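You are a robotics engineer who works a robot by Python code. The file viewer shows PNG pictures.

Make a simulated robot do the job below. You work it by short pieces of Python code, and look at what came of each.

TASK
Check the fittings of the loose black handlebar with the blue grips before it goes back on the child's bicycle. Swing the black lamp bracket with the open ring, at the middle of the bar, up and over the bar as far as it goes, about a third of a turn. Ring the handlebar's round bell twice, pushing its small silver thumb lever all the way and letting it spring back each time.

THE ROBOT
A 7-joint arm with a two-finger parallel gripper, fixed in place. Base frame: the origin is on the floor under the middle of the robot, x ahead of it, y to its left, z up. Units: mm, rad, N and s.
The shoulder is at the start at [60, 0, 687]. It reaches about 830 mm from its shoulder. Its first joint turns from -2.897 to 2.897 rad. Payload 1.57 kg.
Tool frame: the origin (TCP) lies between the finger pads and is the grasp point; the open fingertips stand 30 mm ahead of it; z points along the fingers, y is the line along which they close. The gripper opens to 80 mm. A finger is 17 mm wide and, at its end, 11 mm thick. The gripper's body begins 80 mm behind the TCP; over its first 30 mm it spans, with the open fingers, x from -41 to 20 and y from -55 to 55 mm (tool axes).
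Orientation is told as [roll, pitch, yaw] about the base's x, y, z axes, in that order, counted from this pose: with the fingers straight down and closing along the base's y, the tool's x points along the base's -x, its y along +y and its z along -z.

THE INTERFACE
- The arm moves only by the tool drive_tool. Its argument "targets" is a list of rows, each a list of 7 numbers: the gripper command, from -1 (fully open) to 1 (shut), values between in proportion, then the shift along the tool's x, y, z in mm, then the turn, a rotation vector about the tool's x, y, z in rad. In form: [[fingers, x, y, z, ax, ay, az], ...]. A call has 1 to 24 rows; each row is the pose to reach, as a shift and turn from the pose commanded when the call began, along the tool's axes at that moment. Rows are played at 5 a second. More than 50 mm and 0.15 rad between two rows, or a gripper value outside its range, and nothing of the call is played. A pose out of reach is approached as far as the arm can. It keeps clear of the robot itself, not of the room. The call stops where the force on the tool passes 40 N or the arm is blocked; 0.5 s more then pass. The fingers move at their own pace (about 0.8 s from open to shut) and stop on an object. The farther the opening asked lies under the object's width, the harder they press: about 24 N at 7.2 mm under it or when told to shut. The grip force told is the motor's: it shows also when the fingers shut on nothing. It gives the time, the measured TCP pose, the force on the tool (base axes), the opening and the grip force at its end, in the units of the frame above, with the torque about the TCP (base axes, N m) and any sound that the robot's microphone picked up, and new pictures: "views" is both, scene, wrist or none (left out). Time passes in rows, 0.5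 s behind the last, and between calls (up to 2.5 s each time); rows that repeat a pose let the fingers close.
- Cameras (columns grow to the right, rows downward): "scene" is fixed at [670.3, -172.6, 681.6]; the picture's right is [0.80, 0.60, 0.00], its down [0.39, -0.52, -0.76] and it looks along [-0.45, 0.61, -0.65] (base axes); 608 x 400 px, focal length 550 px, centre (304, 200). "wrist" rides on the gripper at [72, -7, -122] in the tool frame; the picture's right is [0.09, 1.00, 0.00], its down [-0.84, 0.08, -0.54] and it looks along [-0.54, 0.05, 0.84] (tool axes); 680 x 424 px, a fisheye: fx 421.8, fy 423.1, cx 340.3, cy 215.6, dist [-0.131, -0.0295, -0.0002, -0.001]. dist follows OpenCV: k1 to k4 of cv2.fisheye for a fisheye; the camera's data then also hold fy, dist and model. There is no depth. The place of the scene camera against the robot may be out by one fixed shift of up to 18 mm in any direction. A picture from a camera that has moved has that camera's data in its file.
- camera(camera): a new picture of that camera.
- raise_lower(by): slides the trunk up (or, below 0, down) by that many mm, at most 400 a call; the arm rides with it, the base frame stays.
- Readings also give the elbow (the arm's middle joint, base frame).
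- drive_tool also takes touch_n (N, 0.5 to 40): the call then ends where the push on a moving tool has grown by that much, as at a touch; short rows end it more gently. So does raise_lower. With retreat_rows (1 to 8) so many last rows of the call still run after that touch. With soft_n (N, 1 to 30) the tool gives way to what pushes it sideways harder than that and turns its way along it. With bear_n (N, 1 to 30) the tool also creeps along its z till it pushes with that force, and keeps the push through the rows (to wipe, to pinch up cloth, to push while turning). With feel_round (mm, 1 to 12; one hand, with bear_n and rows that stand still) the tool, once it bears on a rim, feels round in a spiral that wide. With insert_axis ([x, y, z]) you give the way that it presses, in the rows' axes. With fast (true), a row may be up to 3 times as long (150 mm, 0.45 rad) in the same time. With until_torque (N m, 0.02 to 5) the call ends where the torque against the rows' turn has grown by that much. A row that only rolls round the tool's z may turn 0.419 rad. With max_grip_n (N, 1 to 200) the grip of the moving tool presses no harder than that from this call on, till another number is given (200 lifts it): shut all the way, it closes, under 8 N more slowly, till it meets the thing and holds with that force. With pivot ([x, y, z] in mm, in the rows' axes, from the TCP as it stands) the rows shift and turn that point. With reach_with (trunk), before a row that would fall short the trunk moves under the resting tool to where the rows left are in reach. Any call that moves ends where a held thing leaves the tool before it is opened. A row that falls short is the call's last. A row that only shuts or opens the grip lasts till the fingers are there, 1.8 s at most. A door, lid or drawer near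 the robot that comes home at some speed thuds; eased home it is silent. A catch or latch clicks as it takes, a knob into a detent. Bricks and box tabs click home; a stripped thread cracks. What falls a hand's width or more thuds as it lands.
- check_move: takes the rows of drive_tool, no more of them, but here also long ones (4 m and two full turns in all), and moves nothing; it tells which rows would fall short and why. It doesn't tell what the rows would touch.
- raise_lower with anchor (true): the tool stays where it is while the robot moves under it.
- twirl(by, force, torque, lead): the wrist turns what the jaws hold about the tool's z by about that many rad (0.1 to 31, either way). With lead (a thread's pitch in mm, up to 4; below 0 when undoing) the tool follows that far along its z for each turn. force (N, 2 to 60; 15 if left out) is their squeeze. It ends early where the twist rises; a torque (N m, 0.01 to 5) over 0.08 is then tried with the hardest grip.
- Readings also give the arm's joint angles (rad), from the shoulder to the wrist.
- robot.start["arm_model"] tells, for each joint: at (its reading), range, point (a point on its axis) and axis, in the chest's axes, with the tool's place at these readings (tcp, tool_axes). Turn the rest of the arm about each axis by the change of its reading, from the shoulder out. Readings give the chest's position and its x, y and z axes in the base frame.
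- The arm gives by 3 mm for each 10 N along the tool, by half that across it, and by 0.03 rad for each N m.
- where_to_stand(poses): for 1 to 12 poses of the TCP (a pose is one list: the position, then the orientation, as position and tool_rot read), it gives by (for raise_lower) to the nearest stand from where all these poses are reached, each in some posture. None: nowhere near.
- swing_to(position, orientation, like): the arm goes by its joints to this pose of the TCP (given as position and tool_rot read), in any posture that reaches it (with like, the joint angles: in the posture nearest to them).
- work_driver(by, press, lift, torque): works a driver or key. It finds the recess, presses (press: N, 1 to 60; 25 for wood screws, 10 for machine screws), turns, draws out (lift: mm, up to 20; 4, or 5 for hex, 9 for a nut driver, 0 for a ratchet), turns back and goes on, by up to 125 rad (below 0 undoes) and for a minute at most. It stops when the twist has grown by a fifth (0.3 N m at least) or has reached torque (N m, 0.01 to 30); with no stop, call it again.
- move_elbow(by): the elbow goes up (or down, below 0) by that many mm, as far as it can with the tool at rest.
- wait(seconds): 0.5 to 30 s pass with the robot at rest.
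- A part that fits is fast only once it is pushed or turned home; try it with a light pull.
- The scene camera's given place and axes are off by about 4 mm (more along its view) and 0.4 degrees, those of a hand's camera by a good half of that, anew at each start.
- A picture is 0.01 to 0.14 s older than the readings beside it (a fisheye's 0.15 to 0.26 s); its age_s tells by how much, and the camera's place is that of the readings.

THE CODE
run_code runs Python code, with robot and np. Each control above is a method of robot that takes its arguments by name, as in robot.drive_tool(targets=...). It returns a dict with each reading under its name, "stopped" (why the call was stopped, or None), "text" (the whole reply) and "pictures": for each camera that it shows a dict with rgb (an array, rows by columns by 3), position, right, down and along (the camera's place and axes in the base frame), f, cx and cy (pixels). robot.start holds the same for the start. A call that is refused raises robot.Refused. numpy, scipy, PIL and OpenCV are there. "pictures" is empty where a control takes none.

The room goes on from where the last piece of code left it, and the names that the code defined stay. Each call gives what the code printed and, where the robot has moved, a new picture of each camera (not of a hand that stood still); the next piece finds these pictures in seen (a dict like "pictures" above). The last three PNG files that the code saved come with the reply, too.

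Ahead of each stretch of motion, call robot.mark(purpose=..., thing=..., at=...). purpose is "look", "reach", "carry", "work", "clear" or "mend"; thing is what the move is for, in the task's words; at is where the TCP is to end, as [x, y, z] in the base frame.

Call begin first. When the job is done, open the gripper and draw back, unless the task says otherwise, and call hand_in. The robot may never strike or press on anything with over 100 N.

Request:
begin()

```text
The code runs in /workdir/runs/start0.
time: 0.0
position: [384.5, -33.6, 265.1]
tool_rot: [0.0, -0.003, 0.0]
force: [0.0, -0.5, -0.4]
moment: [0.01, -0.04, -0.02]
gripper_width: 79.8
gripper_force: 0.0
joint angles: [0.096, 0.044, 0.002, 1.969, 0.0, -2.011, -0.098]
elbow: [104.6, -7.0, 384.6]
trunk travel left (down, up): [-62.0, 928.0]
chest position: [0.7, 0.3, 687.2]
chest axes: [[1.0, 0.0004, 0.0], [-0.0004, 1.0, 0.0], [0.0, 0.0, 1.0]]
at 0 s; pictures: scene, wrist
```

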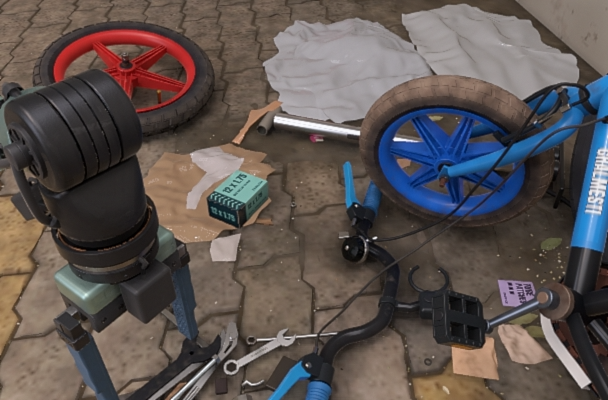

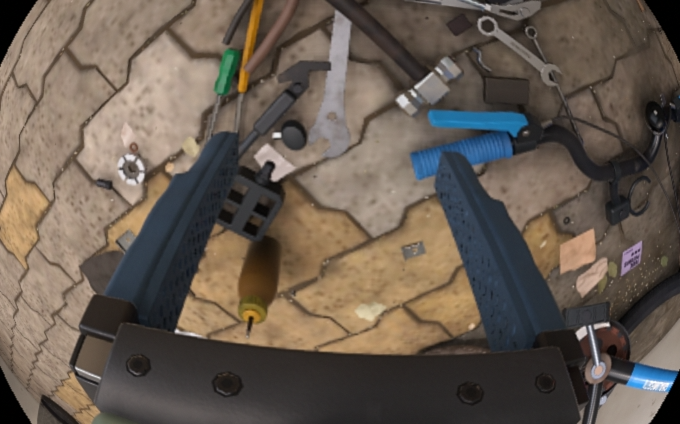

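```python
from PIL import Image
import cv2
S=robot.start
print(S.keys())
for k,p in S['pictures'].items():
    print(k,{a:(b if a!='rgb' else b.shape) for a,b in p.items()})
print(S['arm_model'])
def crop(p,box,s,name):
    im=Image.fromarray(p['rgb']).crop(box)
    im=im.resize((im.width*s,im.height*s),Image.BICUBIC); im.save(name)
crop(S['pictures']['scene'],(280,150,540,400),4,'a.png')
crop(S['pictures']['wrist'],(480,60,680,260),5,'b.png')
```

```text
dict_keys(['stopped', 'text', 'time', 'position', 'tool_rot', 'force', 'moment', 'gripper_width', 'gripper_force', 'joint angles', 'elbow', 'trunk travel left (down, up)', 'chest position', 'chest axes', 'pictures', 'arm_model'])
scene {'position': array([ 670.3, -172.6,  681.6]), 'right': array([0.8022, 0.5971, 0.    ]), 'down': array([ 0.3869, -0.5198, -0.7616]), 'along': array([-0.4548,  0.611 , -0.648 ]), 'f': 549.5, 'cx': 304.0, 'cy': 200.0, 'age_s': 0.05, 'rgb': (400, 608, 3)}
wrist {'position': array([315.2, -37.8, 385.9]), 'right': array([-9.300e-02,  9.957e-01, -8.000e-04]), 'down': array([0.8359, 0.0785, 0.5432]), 'along': array([ 0.5409,  0.0498, -0.8395]), 'f': 421.8, 'cx': 340.3, 'cy': 215.6, 'fy': 423.1, 'dist': array([-0.131 , -0.0295, -0.0002, -0.001 ]), 'model': 'fisheye', 'age_s': 0.187, 'rgb': (424, 680, 3)}
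{'at': [0.09564, 0.04294, 0.0014, 1.96856, -0.00017, -2.0101, -0.09756], 'range': [[-2.86234, 2.86234], [-1.15192, 2.16421], [-2.56563, 2.56563], [0.03491, 2.56563], [-2.86234, 2.86234], [-2.00713, 2.00713], [-3.00197, 3.00197]], 'point': [[60.0, 0.0, 90.0], [60.0, 0.0, 0.0], [63.8, -0.4, -89.9], [102.9, -4.2, -298.4], [202.1, -13.8, -284.8], [385.8, -31.7, -197.8], [385.9, -31.8, -267.8]], 'axis': [[0.0, 0.0, -1.0], [-0.0956, -0.9954, 0.0], [0.0427, -0.0041, -0.9991], [-0.097, -0.9953, -0.0001], [0.9002, -0.0878, 0.4265], [-0.0971, -0.9953, 0.0001], [0.0014, -0.0002, -1.0]], 'slides': [False, False, False, False, False, False, False], 'tcp': [386.1, -31.8, -422.8], 'tool_axes': [[-1.0, -0.0004, -0.0014], [-0.0004, 1.0, -0.0002], [0.0014, -0.0002, -1.0]]}
at 0 s; pictures: a.png, b.png
```

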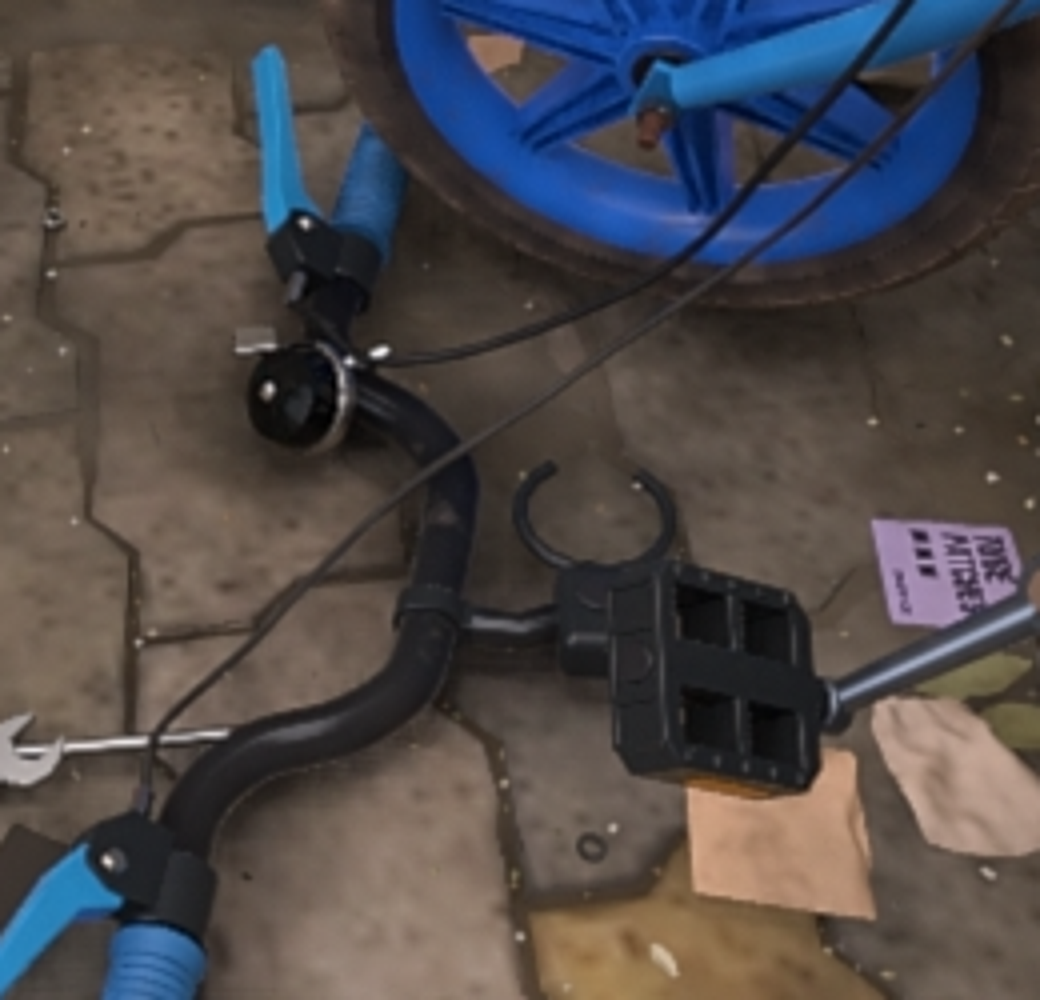

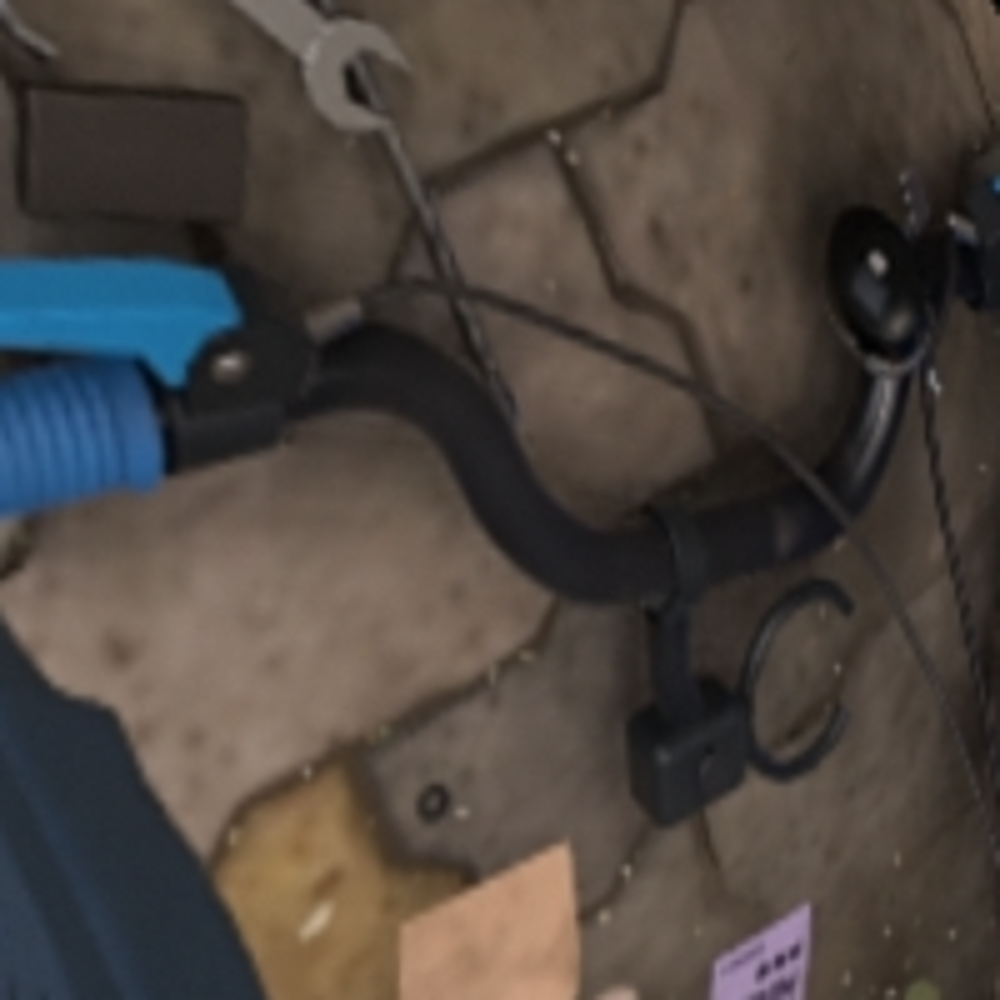

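```python
from scipy.spatial.transform import Rotation as Rot
np.set_printoptions(precision=3,suppress=True)
def ray(p,u,v):
    if p.get('model')=='fisheye':
        x=(u-p['cx'])/p['f']; y=(v-p['cy'])/p['fy']; td=np.hypot(x,y); k=p['dist']
        ths=np.linspace(0,1.25,5000); tds=ths*(1+k[0]*ths**2+k[1]*ths**4+k[2]*ths**6+k[3]*ths**8)
        th=np.interp(td,tds,ths); d=np.array([np.sin(th)*x/td,np.sin(th)*y/td,np.cos(th)])
    else:
        d=np.array([(u-p['cx'])/p['f'],(v-p['cy'])/p['f'],1.])
    w=d[0]*p['right']+d[1]*p['down']+d[2]*p['along']
    return np.array(p['position'],float),w/np.linalg.norm(w)
def proj(p,X):
    d=np.array(X,float)-p['position']; x,y,z=d@p['right'],d@p['down'],d@p['along']
    if p.get('model')=='fisheye':
        r=np.hypot(x,y); th=np.arctan2(r,z); k=p['dist']; td=th*(1+k[0]*th**2+k[1]*th**4+k[2]*th**6+k[3]*th**8)
        return np.array([p['cx']+p['f']*td*x/r,p['cy']+p['fy']*td*y/r])
    return np.array([p['cx']+p['f']*x/z,p['cy']+p['f']*y/z])
def tri(*obs):
    A=np.zeros((3,3));b=np.zeros(3);rs=[]
    for p,u,v in obs:
        o,d=ray(p,u,v);M=np.eye(3)-np.outer(d,d);A+=M;b+=M@o;rs.append((o,M))
    X=np.linalg.solve(A,b)
    return X.round(1),[round(float(np.linalg.norm(M@(X-o))),1) for o,M in rs]
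def atz(p,u,v,z):
    o,d=ray(p,u,v);return (o+d*(z-o[2])/d[2]).round(1)
s0=S['pictures']['scene'];w0=S['pictures']['wrist']
A=lambda x,y:(s0,280+x/4-.5,150+y/4-.5); B=lambda x,y:(w0,480+x/5-.5,60+y/5-.5)
for n,a,b in [('bell screw',(268,388),(877,262)),('lever screw',(111,860),(228,364)),('washer',(591,847),(433,802)),('ring tip1',(552,466),(848,606)),('ring tip2',(640,474),(845,712)),('collar top',(430,598),(685,550)),('paper corner',(855,752),(568,843)),('purple',(873,520),(807,904)),('block ring',(592,598),(712,762)),('arm at block',(556,618),(680,715)),('cable bend',(157,735),(410,285))]:
    print(n,tri(A(*a),B(*b)))
print('crank centre',tri((s0,545,298),(w0,597,369)))
crop(w0,(520,270,680,424),6,'b.png')
crop(s0,(400,60,608,400),3,'a.png')
```

```text
bell screw (array([347.9, 375.5,  34. ]), [7.4, 7.4])
lever screw (array([426.9, 157.1,  40.6]), [5.4, 5.4])
washer (array([545.4, 284. ,  -1.5]), [6.4, 6.4])
ring tip1 (array([455.1, 424.4,  14.5]), [7.1, 7.1])
ring tip2 (array([486.9, 438.2,  18.4]), [7.1, 7.1])
collar top (array([451.2, 329.8,  20.1]), [7.6, 7.6])
paper corner (array([600.2, 425. , -73. ]), [15.8, 15.8])
purple (array([568.8, 490.1,  -2.8]), [8.1, 8.1])
block ring (array([503.5, 358.4,  32.3]), [6.1, 6.1])
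arm at block (array([495.5, 346.2,  24.7]), [7.6, 7.6])
cable bend (array([405.1, 212.2,  24.6]), [9.1, 9.1])
crank centre (array([650.4, 322.6, 174.9]), [6.7, 6.7])
at 0 s; pictures: b.png, a.png
```

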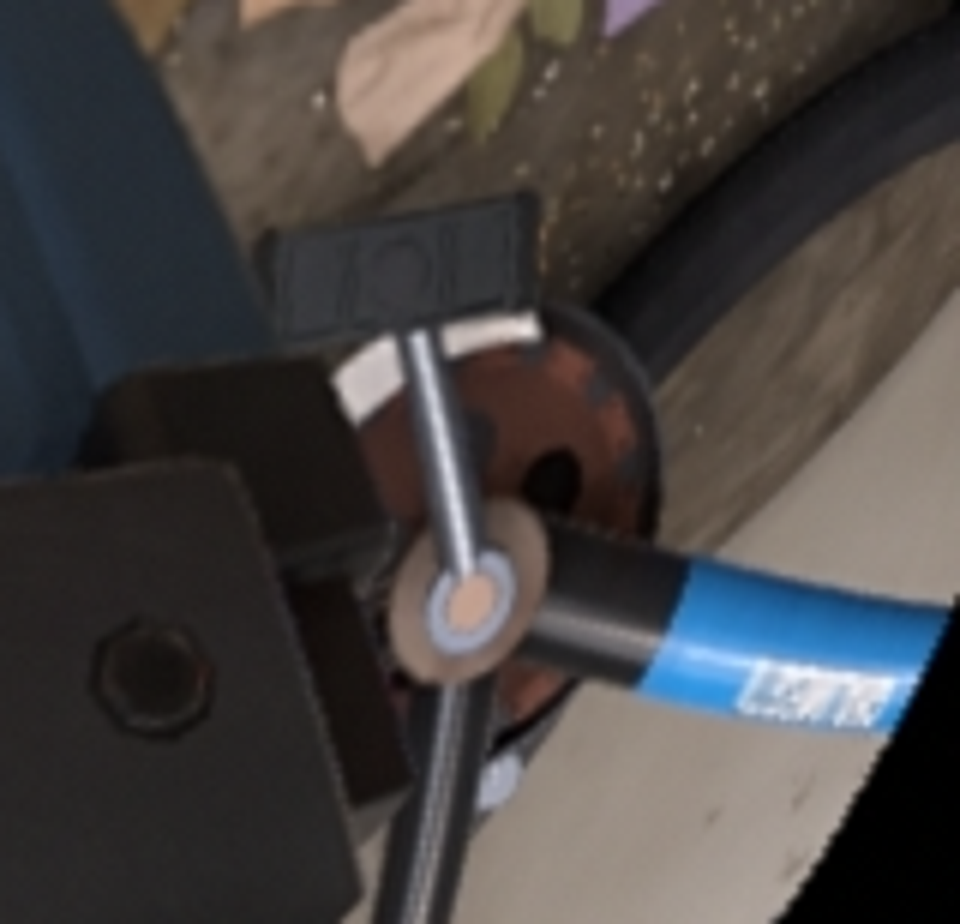

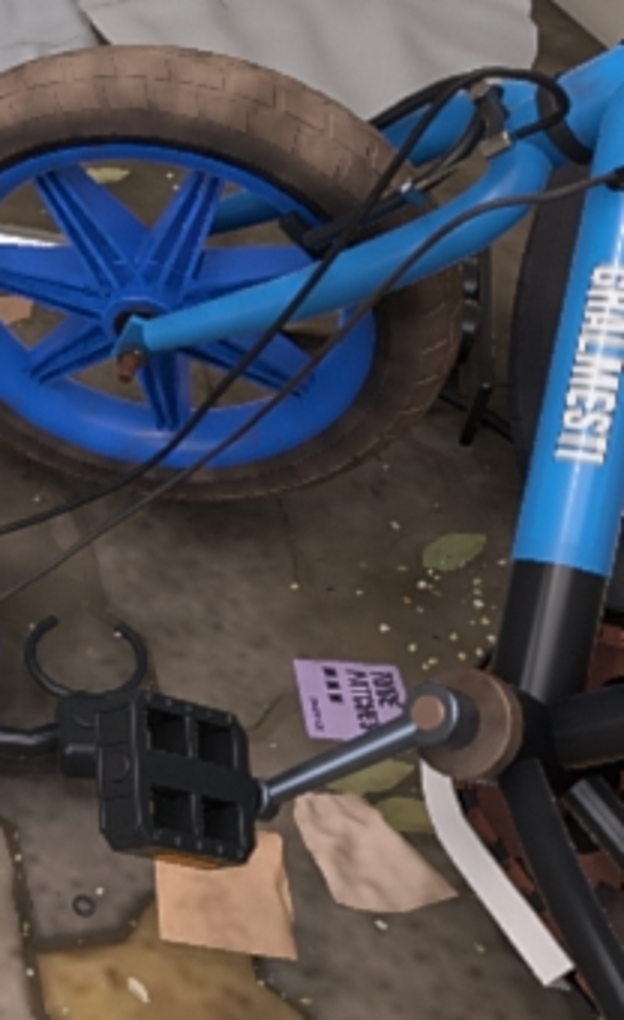

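```python
fl=[((591,847),(433,802)),((873,520),(807,904)),((139,636),(553,137)),((520,937),(307,772))]
for a,b in fl:
    print(atz(*A(*a),0),atz(*B(*b),0),tri(A(*a),B(*b)))
A2=lambda x,y:(s0,400+x/3-.5,60+y/3-.5); B2=lambda x,y:(w0,520+x/6-.5,270+y/6-.5)
print('pedal end centre',tri(A(633,663),B2(402,268)))
print('crank',tri(A2(428,712),B2(470,603)))
print('pedal corner',tri(A(605,585),B2(535,310)),tri(A(660,565),B2(530,195)))
print('pedal corner',tri(A(612,745),B2(275,340)),tri(A(655,770),B2(265,232)))
# robot fingers in the scene
print(proj(s0,[384.5,-33.6+45,235]),proj(s0,[384.5,-33.6-45,235]))
crop(s0,(0,200,300,400),4,'a.png')
crop(w0,(380,0,680,330),3,'b.png')
```

```text
[544.1 290.7   0. ] [543.2 274.7   0. ] (array([545.4, 284. ,  -1.5]), [6.4, 6.4])
[566.  498.3   0. ] [565.6 473.6   0. ] (array([568.8, 490.1,  -2.8]), [8.1, 8.1])
[360.  270.9   0. ] [363.7 252.5   0. ] (array([363.1, 261.9,   0.1]), [7.6, 7.6])
[540.9 244.1   0. ] [538.4 229.3  -0. ] (array([541.5, 238.8,  -3. ]), [6.1, 6.1])
pedal end centre (array([556.9, 239.3, 159.5]), [5.1, 5.1])
crank (array([647.2, 319.6, 178.6]), [6.1, 6.1])
pedal corner (array([541.6, 245.9, 185.3]), [0.0, 0.0]) (array([547.6, 276.7, 155.5]), [9.0, 9.0])
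pedal corner (array([565.2, 208.2, 164.7]), [3.2, 3.2]) (array([573.6, 228. , 132.2]), [6.3, 6.3])
[180.624 338.368] [104.464 408.239]
at 0 s; pictures: a.png, b.png
```

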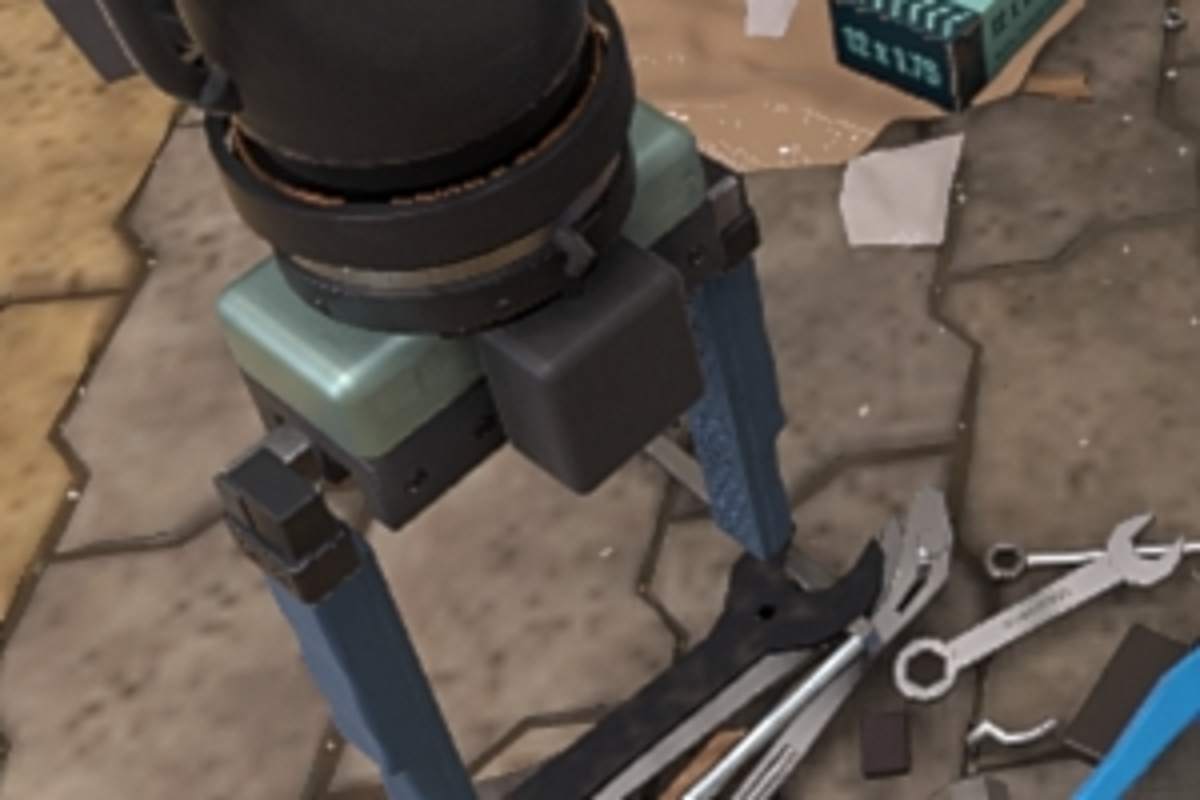

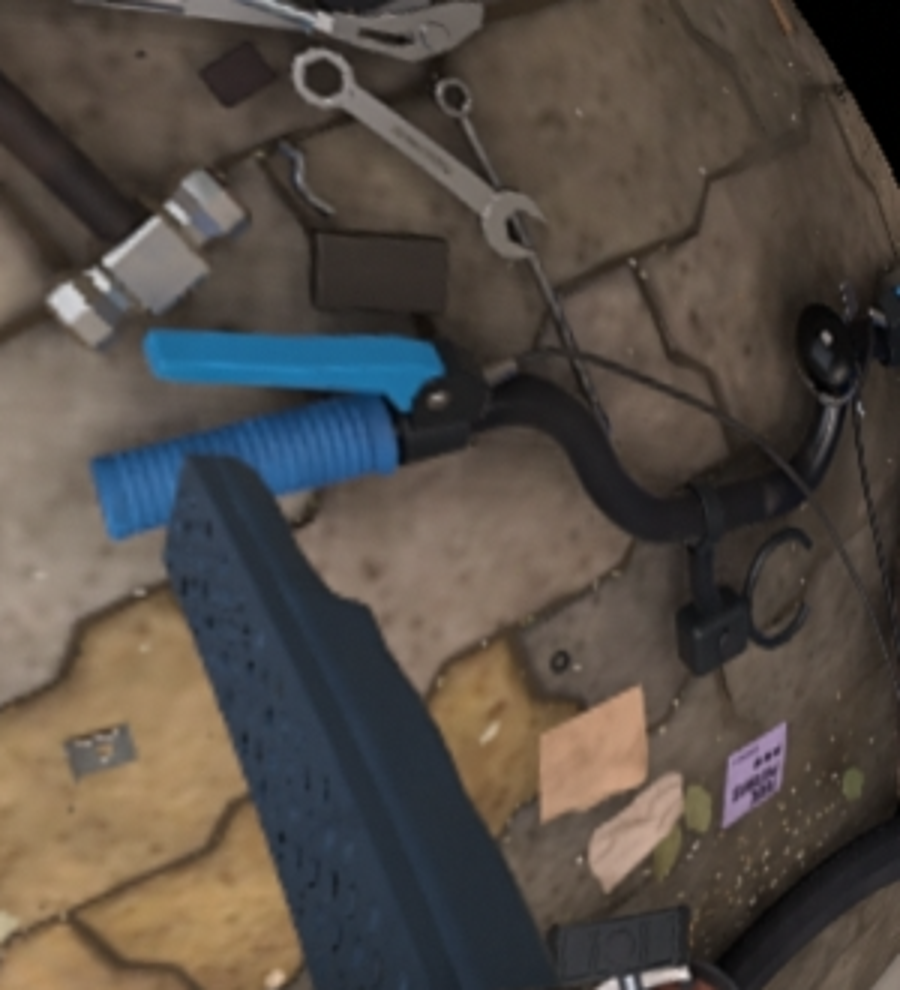

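```python
from scipy.optimize import least_squares
B3=lambda x,y:(w0,380+x/3-.5,y/3-.5); A3=lambda x,y:(s0,x/4-.5,200+y/4-.5)
pairs=[(A(*a),B(*b),0) for a,b in fl]+[(A(268,388),B(877,262),None),(A(111,860),B(228,364),None),(A2(428,712),B2(470,603),None),(A(633,663),B2(402,268),None),(A3(925,668),B3(323,77),None),(A3(1006,560),B3(453,97),None)]
def mk(x):
    R=Rot.from_rotvec(x[3:6]).as_matrix(); q=dict(s0); q['position']=s0['position']+x[:3]
    for k in('right','down','along'): q[k]=R@s0[k]
    return q
def res(x):
    q=mk(x);r=list(x[:3]/12)+list(x[3:6]/0.006)
    for i,(a,b,z) in enumerate(pairs):
        X=x[6+3*i:9+3*i]; r+=list(proj(q,X)-a[1:])+list(proj(w0,X)-b[1:])
        if z is not None:r.append((X[2]-1)/2)
    r+=list((proj(q,[384.5,-33.6+45,235])-[193,337])/3)
    return r
x0=np.r_[np.zeros(6),np.concatenate([tri(a,b)[0] for a,b,z in pairs])]
o=least_squares(res,x0);print(o.x[:6],o.cost);print(o.x[6:].reshape(-1,3))
sc=mk(o.x)
def dens(P,n=30):
    P=np.array(P,float);t=np.linspace(0,len(P)-1,n*len(P));return np.c_[np.interp(t,range(len(P)),P[:,0]),np.interp(t,range(len(P)),P[:,1])]
c1s=[(145,800),(150,760),(157,735),(200,690),(260,635),(320,570),(380,512),(450,460),(520,415),(600,358),(700,288),(800,212),(900,125),(1000,15)]
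c1w=[(360,305),(410,285),(470,295),(560,332),(640,365),(700,392),(780,450),(840,520),(900,625),(950,730),(985,810)]
c2s=[(300,300),(330,335),(380,358),(450,355),(550,325),(650,280),(720,220),(800,130),(900,10)]
c2w=[(935,310),(925,380),(935,470),(960,600),(985,720)]
for cs,cw in((c1s,c1w),(c2s,c2w)):
    for w in cw:
        r=[tri((sc,)+A(*a)[1:],B(*w)) for a in dens(cs,10)]
        print(min(r,key=lambda t:t[1][0]))
    print()
for n,a,b in [('ring tip1',(552,466),(848,606)),('ring tip2',(640,474),(845,712)),('collar top',(430,598),(685,550)),('block ring',(592,598),(712,762)),('arm at block',(556,618),(680,715))]:
    print(n,tri((sc,)+A(*a)[1:],B(*b)))
```

```text
[-10.248  -2.492  -7.506  -0.009  -0.004  -0.006] 7.4928379168544765
[[542.065 273.356   1.433]
 [565.032 474.427   1.007]
 [362.701 252.953   1.484]
 [538.032 228.524   0.814]
 [348.494 361.422  38.571]
 [425.327 149.21   43.353]
 [640.678 307.169 179.904]
 [552.19  228.546 161.563]
 [331.729 101.275  12.735]
 [324.846 151.08   11.009]]
(array([411.6, 188.6,  25.9]), [0.2, 0.2])
(array([404.7, 201.7,  24.2]), [0.1, 0.1])
(array([402.8, 218.6,  25. ]), [0.2, 0.2])
(array([405. , 248.8,  24.4]), [0.2, 0.2])
(array([406.9, 280. ,  22.7]), [0.4, 0.4])
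(array([408.2, 305.3,  23. ]), [0.1, 0.1])
(array([413.8, 340.3,  28.4]), [0.1, 0.1])
(array([424.2, 371.2,  35.3]), [0.0, 0.0])
(array([442.3, 404.3,  49.9]), [0.4, 0.4])
(array([459.5, 428.8,  70.9]), [0.1, 0.1])
(array([473.6, 451.2,  86.6]), [0.5, 0.5])

(array([353.2, 416.9,  23.8]), [0.1, 0.1])
(array([373.8, 406.2,  34.2]), [1.2, 1.2])
(array([389.6, 374.1,  71.1]), [0.1, 0.1])
(array([421.9, 412.8,  68.8]), [0.0, 0.0])
(array([404.8, 281.2, 181.5]), [0.0, 0.0])

ring tip1 (array([453.6, 409.1,  19. ]), [0.5, 0.5])
ring tip2 (array([484.7, 422.7,  22.5]), [0.4, 0.4])
collar top (array([449.6, 317.3,  24.1]), [1.3, 1.3])
block ring (array([500.7, 345. ,  36.3]), [0.3, 0.3])
arm at block (array([492.9, 333.3,  28.5]), [1.1, 1.1])
at 0 s; pictures: none, as the robot has not moved
```

```python
R0=np.diag([-1.,1,-1])
def RM(rpy): return Rot.from_euler('xyz',rpy).as_matrix()@R0
def RPY(R): return Rot.from_matrix(R@R0).as_euler('xyz')
cur={'p':np.array(S['position'],float),'R':RM(S['tool_rot']),'g':-1.}
G=lambda w:1-w/40.
def rows_of(poses):
    return [[float(g)]+list(map(float,cur['R'].T@(np.array(p)-cur['p'])))+list(map(float,Rot.from_matrix(cur['R'].T@R).as_rotvec())) for p,R,g in poses]
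def line(p,R=None,g=None,step=30,astep=0.1,frm=None,ease=True,n=None):
    p0,Ra,g0=frm if frm else (cur['p'],cur['R'],cur['g'])
    p=np.array(p,float);R=Ra if R is None else R;g=g0 if g is None else g
    rv=Rot.from_matrix(Ra.T@R).as_rotvec()
    if n is None:n=int(np.ceil(max(np.linalg.norm(p-p0)/step,np.linalg.norm(rv)/astep,1)))
    out=[]
    for i in range(1,n+1):
        t=i/n
        if ease:t=0.4*t+0.6*(3*t*t-2*t**3)
        out.append((p0+(p-p0)*t,Ra@Rot.from_rotvec(rv*t).as_matrix(),g0+(g-g0)*t))
    return out
def play(poses,**k):
    r=robot.drive_tool(targets=rows_of(poses),**k)
    if r['stopped'] or 'soft_n' in k or 'bear_n' in k:
        cur.update(p=np.array(r['position'],float),R=RM(r['tool_rot']),g=poses[-1][2])
    else: cur.update(p=np.array(poses[-1][0],float),R=poses[-1][1],g=poses[-1][2])
    print(r['text']);return r
P=line([425,235,190],RM([0,0,0.33]),G(60))
print(robot.check_move(targets=rows_of(P))['text'])
robot.mark(purpose='reach',thing='lamp bracket',at=[425,235,190])
r=play(P)
```

```text
every row is in reach
time: 2.4
position: [426.5, 236.1, 189.9]
tool_rot: [-0.002, 0.007, 0.33]
force: [-1.0, 0.1, 0.2]
moment: [-0.01, 0.0, 0.03]
gripper_width: 61.2
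gripper_force: 0.1
joint angles: [-0.358, 0.38, -0.307, 1.292, 0.113, -1.663, 0.325]
elbow: [188.1, 57.6, 420.4]
joints allow a turn about the tool's z of: [2.793, -3.84]
trunk travel left (down, up): [-62.0, 928.0]
chest position: [0.7, 0.3, 687.2]
chest axes: [[1.0, 0.0, 0.0], [0.0, 1.0, 0.0], [0.0, 0.0, 1.0]]
at 2 s; pictures: scene, wrist
```

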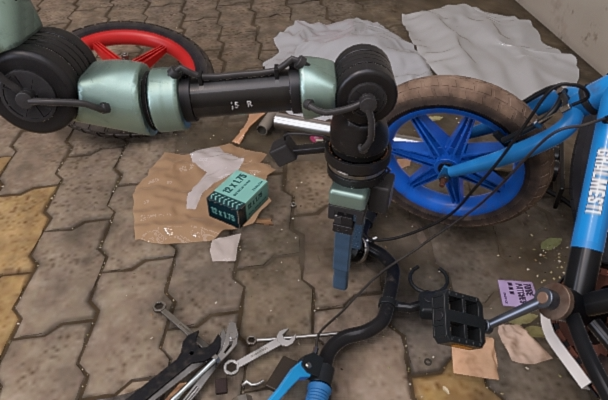

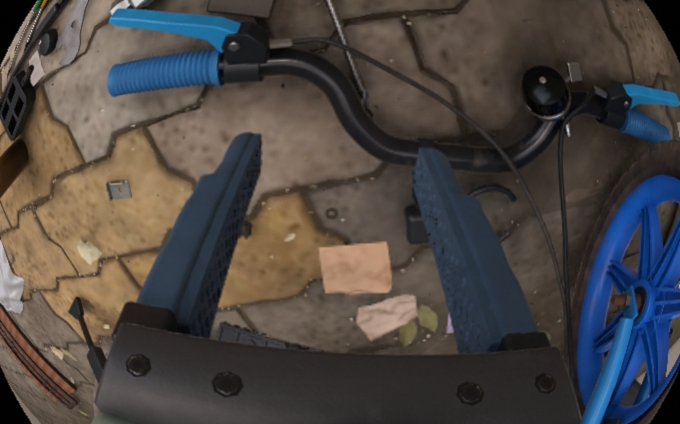

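```python
def snap(cam,n=4):
    ps=[robot.camera(camera=cam)['pictures'][cam] for i in range(n)]
    q=dict(ps[-1]);q['rgb']=np.mean([p['rgb'].astype(float) for p in ps],0).round().astype(np.uint8);return q
def crop(p,box,s,name,gam=0.7,pts=None):
    a=(255*(p['rgb']/255.)**gam).astype(np.uint8)
    im=Image.fromarray(a).crop(box)
    im=np.array(im.resize((im.width*s,im.height*s),Image.BICUBIC))
    if pts is not None:
        for X in pts:
            u,v=proj(p,X);cv2.circle(im,(int((u+.5-box[0])*s),int((v+.5-box[1])*s)),2,(255,0,0),-1)
    Image.fromarray(im).save(name)
    return lambda x,y:(p,box[0]+x/s-.5,box[1]+y/s-.5)
w1=snap('wrist');s1=snap('scene')
C=crop(w1,(490,40,650,210),6,'a.png')
D=crop(s1,(250,30,420,300),4,'b.png')
print(tri(B(877,262),(w1,542,79)),tri(B(228,364),(w1,233,46)),tri(B(433,802),(w1,332,213.5)),tri(B(848,606),(w1,514,199)))
```

```text
(array([349.5, 371.6,  28.3]), [0.7, 0.7]) (array([429. , 156.2,  31. ]), [0.2, 0.2]) (array([549.8, 283.6, -11. ]), [0.0, 0.0]) (array([458. , 423.9,   6.2]), [0.4, 0.4])
at 2 s; pictures: a.png, b.png
```

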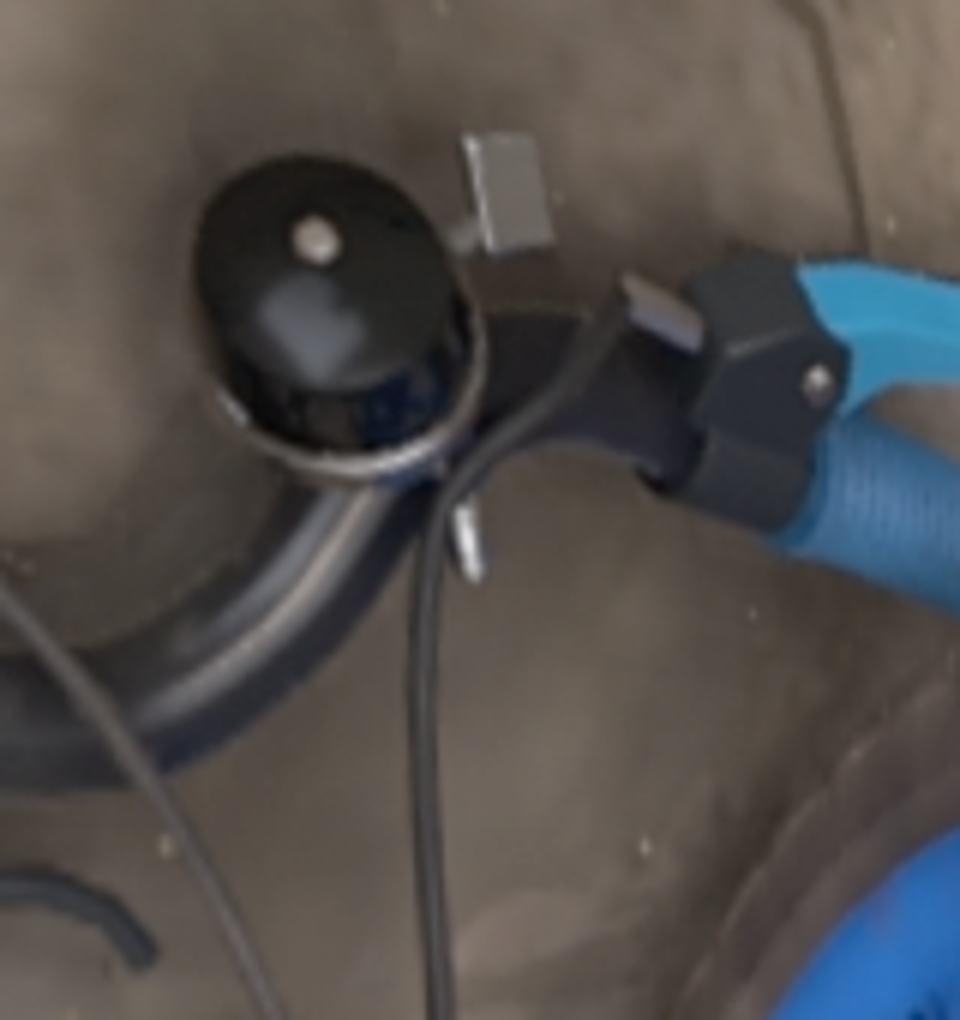

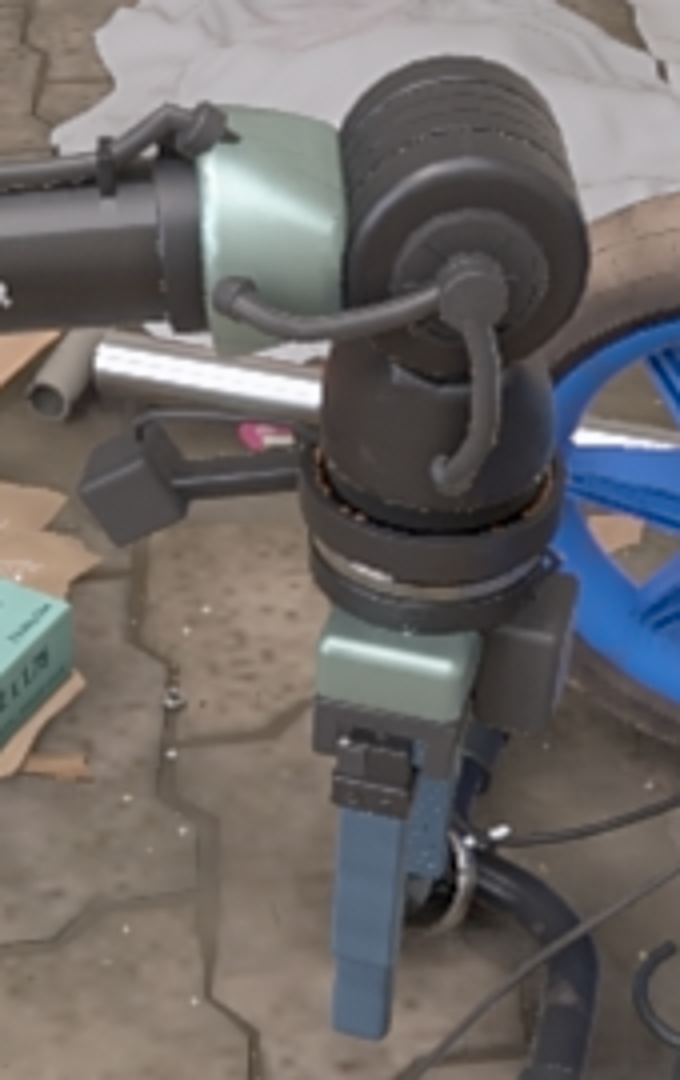

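```python
print('axle',tri((sc,442,183),(w1,612,300)))
print(atz(w1,400,152,11),atz(w1,490,159,11))
P=line([468,328,125],RM([0,0,0.40]),G(50))
robot.mark(purpose='reach',thing='lamp bracket',at=[468,328,125])
r=play(P)
w2=snap('wrist');s2=snap('scene')
E=crop(w2,(230,60,530,300),4,'a.png')
```

```text
axle (array([444. , 471.8, 143.2]), [1.0, 1.0])
[463.  304.2  11. ] [434.3 376.3  11. ]
time: 4.0
position: [458.7, 313.1, 136.3]
tool_rot: [0.005, 0.001, 0.388]
force: [-0.2, 0.3, 0.2]
moment: [0.02, 0.03, -0.01]
gripper_width: 50.8
gripper_force: 0.1
joint angles: [-0.637, 0.913, -0.253, 0.18, 0.229, -1.086, 0.298]
elbow: [259.2, 158.3, 525.8]
out of reach, approached as far as the arm can: row 4 (row 4: the arm is stretched; short by 5.0 mm and 0.0 rad)
joints allow a turn about the tool's z of: [2.618, -3.316]
trunk travel left (down, up): [-62.0, 928.0]
chest position: [-1.4, 0.4, 688.1]
chest axes: [[1.0, 0.0, 0.0], [0.0, 1.0, 0.0], [0.0, 0.0, 1.0]]
at 4 s; pictures: scene, wrist, a.png
```

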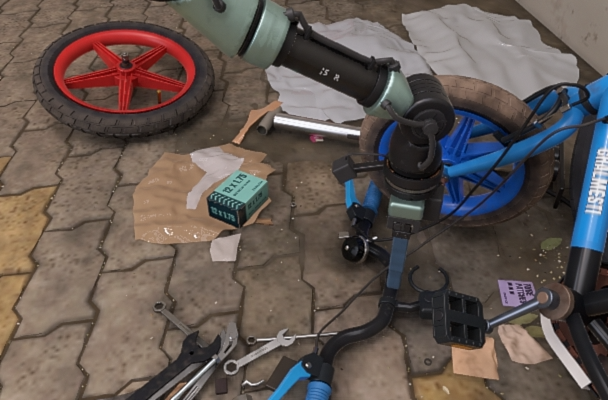

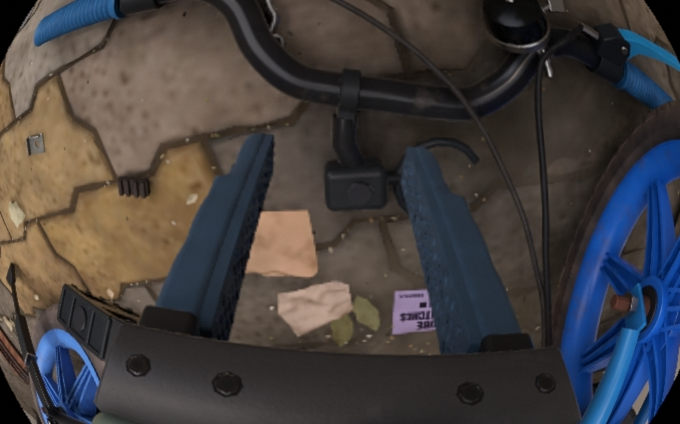

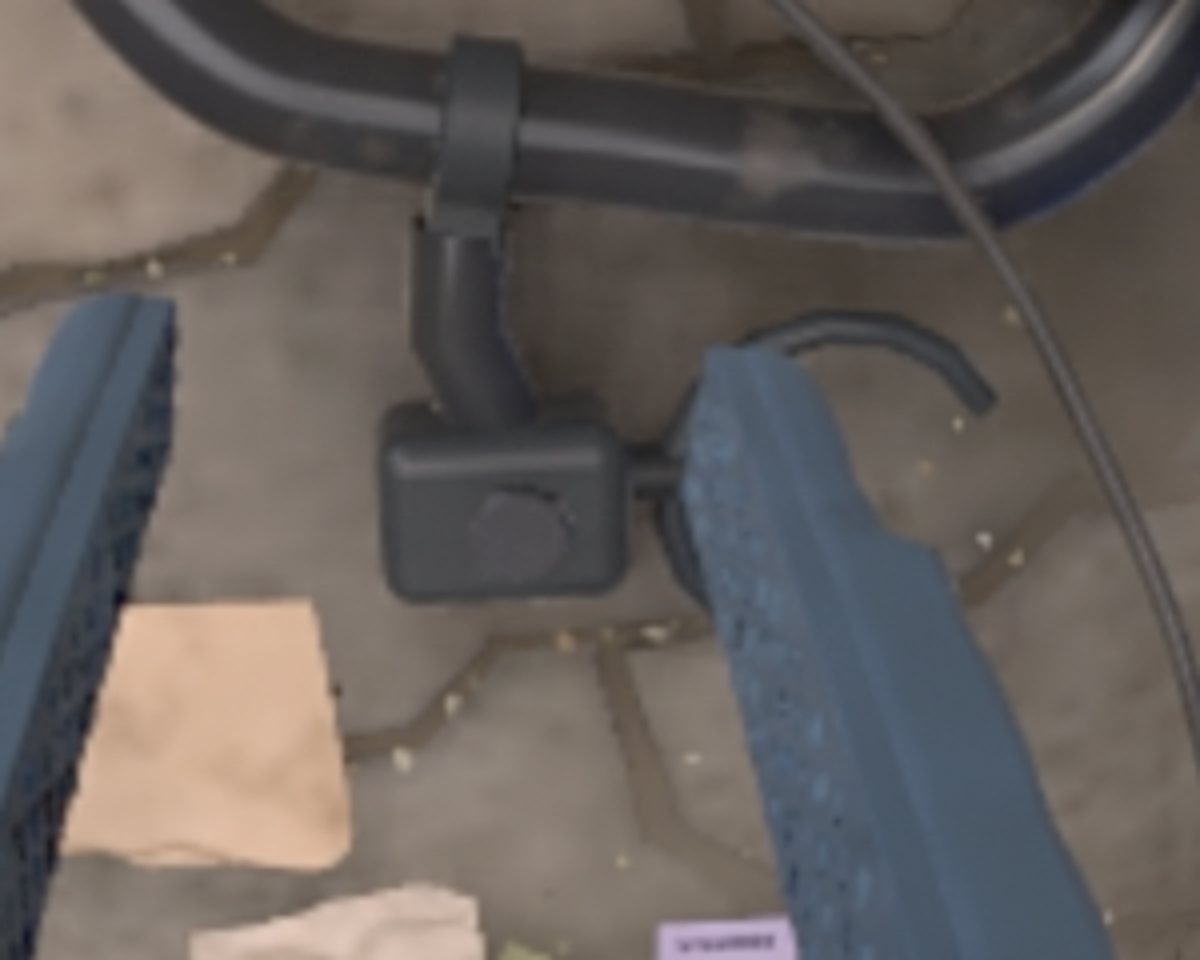

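```python
print(r['stopped'],cur)
cur.update(p=np.array(r['position'],float),R=RM(r['tool_rot']))
def projN(p,X):
    d=np.array(X,float)-p['position']; x,y,z=d@p['right'],d@p['down'],d@p['along']
    if p.get('model')=='fisheye':
        r=np.hypot(x,y)+1e-9; th=np.minimum(np.arctan2(r,z),1.2); k=p['dist']; td=th*(1+k[0]*th**2+k[1]*th**4+k[2]*th**6+k[3]*th**8)
        return np.stack([p['cx']+p['f']*td*x/r,p['cy']+p['fy']*td*y/r],-1)
    return np.stack([p['cx']+p['f']*x/z,p['cy']+p['f']*y/z],-1)
def ortho(p,z=0,x0=280,x1=640,y0=60,y1=520,s=1.5):
    xs=np.arange(x0,x1,1/s);ys=np.arange(y0,y1,1/s);X,Y=np.meshgrid(xs,ys,indexing='ij')
    uv=projN(p,np.stack([X,Y,0*X+z],-1)).astype(np.float32)
    a=(255*(p['rgb']/255.)**.7).astype(np.uint8)
    return cv2.remap(a,uv[...,0],uv[...,1],cv2.INTER_CUBIC)
Image.fromarray(np.vstack([np.hstack([ortho(sc),ortho(w0)]),np.hstack([ortho(w1),ortho(w2)])])).save('a.png')
for w in(w0,w1,w2):print(w['position'],w['right'],w['along'])
```

```text
None {'p': array([468., 328., 125.]), 'R': array([[-0.921, -0.389,  0.   ],
       [-0.389,  0.921,  0.   ],
       [ 0.   , -0.   , -1.   ]]), 'g': -0.25}
[315.2 -37.8 385.9] [-0.093  0.996 -0.001] [ 0.541  0.05  -0.84 ]
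[362.  207.5 311.6] [-0.41   0.912 -0.   ] [ 0.489  0.22  -0.844]
[394.1 279.7 258.5] [-0.462  0.887  0.002] [ 0.48   0.252 -0.84 ]
at 4 s; pictures: a.png
```

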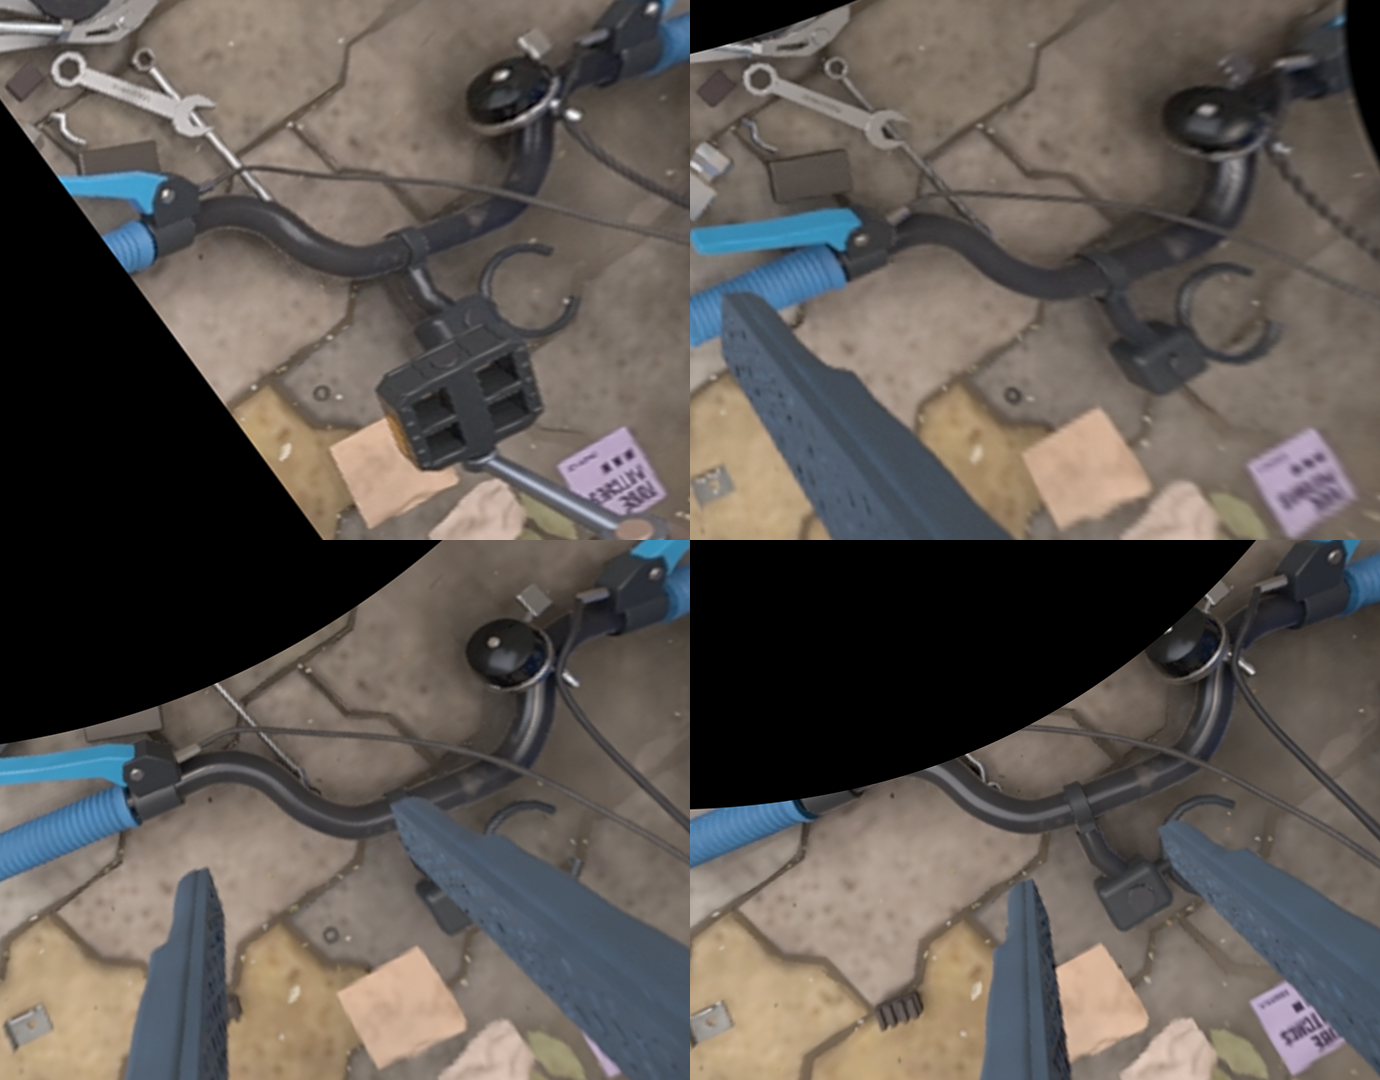

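```python
views={'s':s0,'w0':w0,'w1':w1,'w2':w2}
init={'s':sc,'w0':w0,'w1':w1,'w2':w2}
def feats(init,x0=200,x1=700,y0=-100,y1=560,s=1.5):
    O={}
    for k,p in init.items():
        im=ortho(p,0,x0,x1,y0,y1,s);g=cv2.cvtColor(im,cv2.COLOR_RGB2GRAY).astype(np.float32)
        ok=((im[...,0].astype(int)-im[...,2])>4)&(g>45)
        O[k]=(cv2.GaussianBlur(g,(0,0),1.0)-cv2.GaussianBlur(g,(0,0),6),cv2.blur(ok.astype(np.float32),(37,37)))
    M=[];ks=list(O)
    for i,a in enumerate(ks):
        for b in ks[i+1:]:
            m=((O[a][1]>.99)&(O[b][1]>.99)).astype(np.uint8);m[:40]=0;m[-40:]=0;m[:,:40]=0;m[:,-40:]=0
            c=cv2.goodFeaturesToTrack(O[a][0],80,0.02,16,mask=m,blockSize=9)
            n=0
            for u,v in ([] if c is None else c[:,0].astype(int)):
                T=O[a][0][v-14:v+15,u-14:u+15];W=O[b][0][v-30:v+31,u-30:u+31]
                cc=cv2.matchTemplate(W,T,cv2.TM_CCOEFF_NORMED);_,mx,_,(j,k)=cv2.minMaxLoc(cc)
                if mx<.8 or not(0<j<32 and 0<k<32):continue
                dj=.5*(cc[k,j-1]-cc[k,j+1])/(cc[k,j-1]-2*cc[k,j]+cc[k,j+1]);dk=.5*(cc[k-1,j]-cc[k+1,j])/(cc[k-1,j]-2*cc[k,j]+cc[k+1,j])
                Xa=[x0+v/s,y0+u/s,0];Xb=[x0+(v+k+dk-16)/s,y0+(u+j+dj-16)/s,0]
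                M.append((a,proj(init[a],Xa),b,proj(init[b],Xb)));n+=1
            print(a,b,n,end='; ')
    return M
M=feats(init)
def adj(p,t,rv):
    Cm=np.c_[p['right'],p['down'],p['along']];q=dict(p);q['position']=p['position']+Cm@t
    C2=Cm@Rot.from_rotvec(rv).as_matrix();q['right'],q['down'],q['along']=C2.T;return q
def camdir(p,uv):
    o,d=ray(p,*uv);return np.linalg.solve(np.c_[p['right'],p['down'],p['along']],d)
def BA(views,M,sp=0.8,sr=0.003):
    ks=list(views);DM=[(a,camdir(views[a],ua),b,camdir(views[b],ub)) for a,ua,b,ub in M]
    def cams(x):
        return {k:adj(views[k],x[6+6*i:9+6*i]+(x[:3] if k!='s' else 0),x[9+6*i:12+6*i]+(x[3:6] if k!='s' else 0)) for i,k in enumerate(ks)}
    def f(x):
        c=cams(x);r=list(x[:3]/2.5)+list(x[3:6]/.004)
        for i,k in enumerate(ks): r+=list(x[6+6*i:9+6*i]/(12 if k=='s' else sp))+list(x[9+6*i:12+6*i]/(.007 if k=='s' else sr))
        Cm={k:np.c_[q['right'],q['down'],q['along']] for k,q in c.items()}
        for a,da,b,db in DM:
            d=Cm[a]@da;Xa=c[a]['position']-d*c[a]['position'][2]/d[2];d=Cm[b]@db;Xb=c[b]['position']-d*c[b]['position'][2]/d[2]
            e=(Xa-Xb)[:2]/.5;e=e/(1+e@e/4)**.35;r+=list(e)
        return np.array(r)
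    o=least_squares(f,np.zeros(6+6*len(ks)),x_scale=np.tile([1,1,1,.003,.003,.003],len(ks)+1))
    print();print(o.x.reshape(-1,6)*[1,1,1,1000,1000,1000],o.cost,len(M),np.median(abs(o.fun[6+6*len(ks):]))*.5)
    return cams(o.x),o.x
cal,xx=BA(views,M)
```

```text
s w0 63; s w1 45; s w2 19; w0 w1 73; w0 w2 70; w1 w2 76; 
[[ 1.07  -3.85  -2.137  4.469  0.691 -3.109]
 [-9.403  3.784 19.368 -7.717 -1.392  5.4  ]
 [ 1.617  0.798 -0.468  0.608 -0.561 -1.884]
 [-1.49  -1.456 -1.405  2.007 -2.385  0.607]
 [-0.018  0.263  1.654 -0.099  3.326 -0.471]] 468.56975864480114 346 0.31373973747280876
at 4 s; pictures: none, as the robot has not moved
```

```python
Fs=crop(cal['s'],(370,255,470,335),10,'a.png',.55)
F0=crop(cal['w0'],(580,150,670,235),10,'b.png',.55)
F2=crop(cal['w2'],(300,55,490,225),6,'c.png',.55)
```

```text
at 4 s; pictures: a.png, b.png, c.png
```

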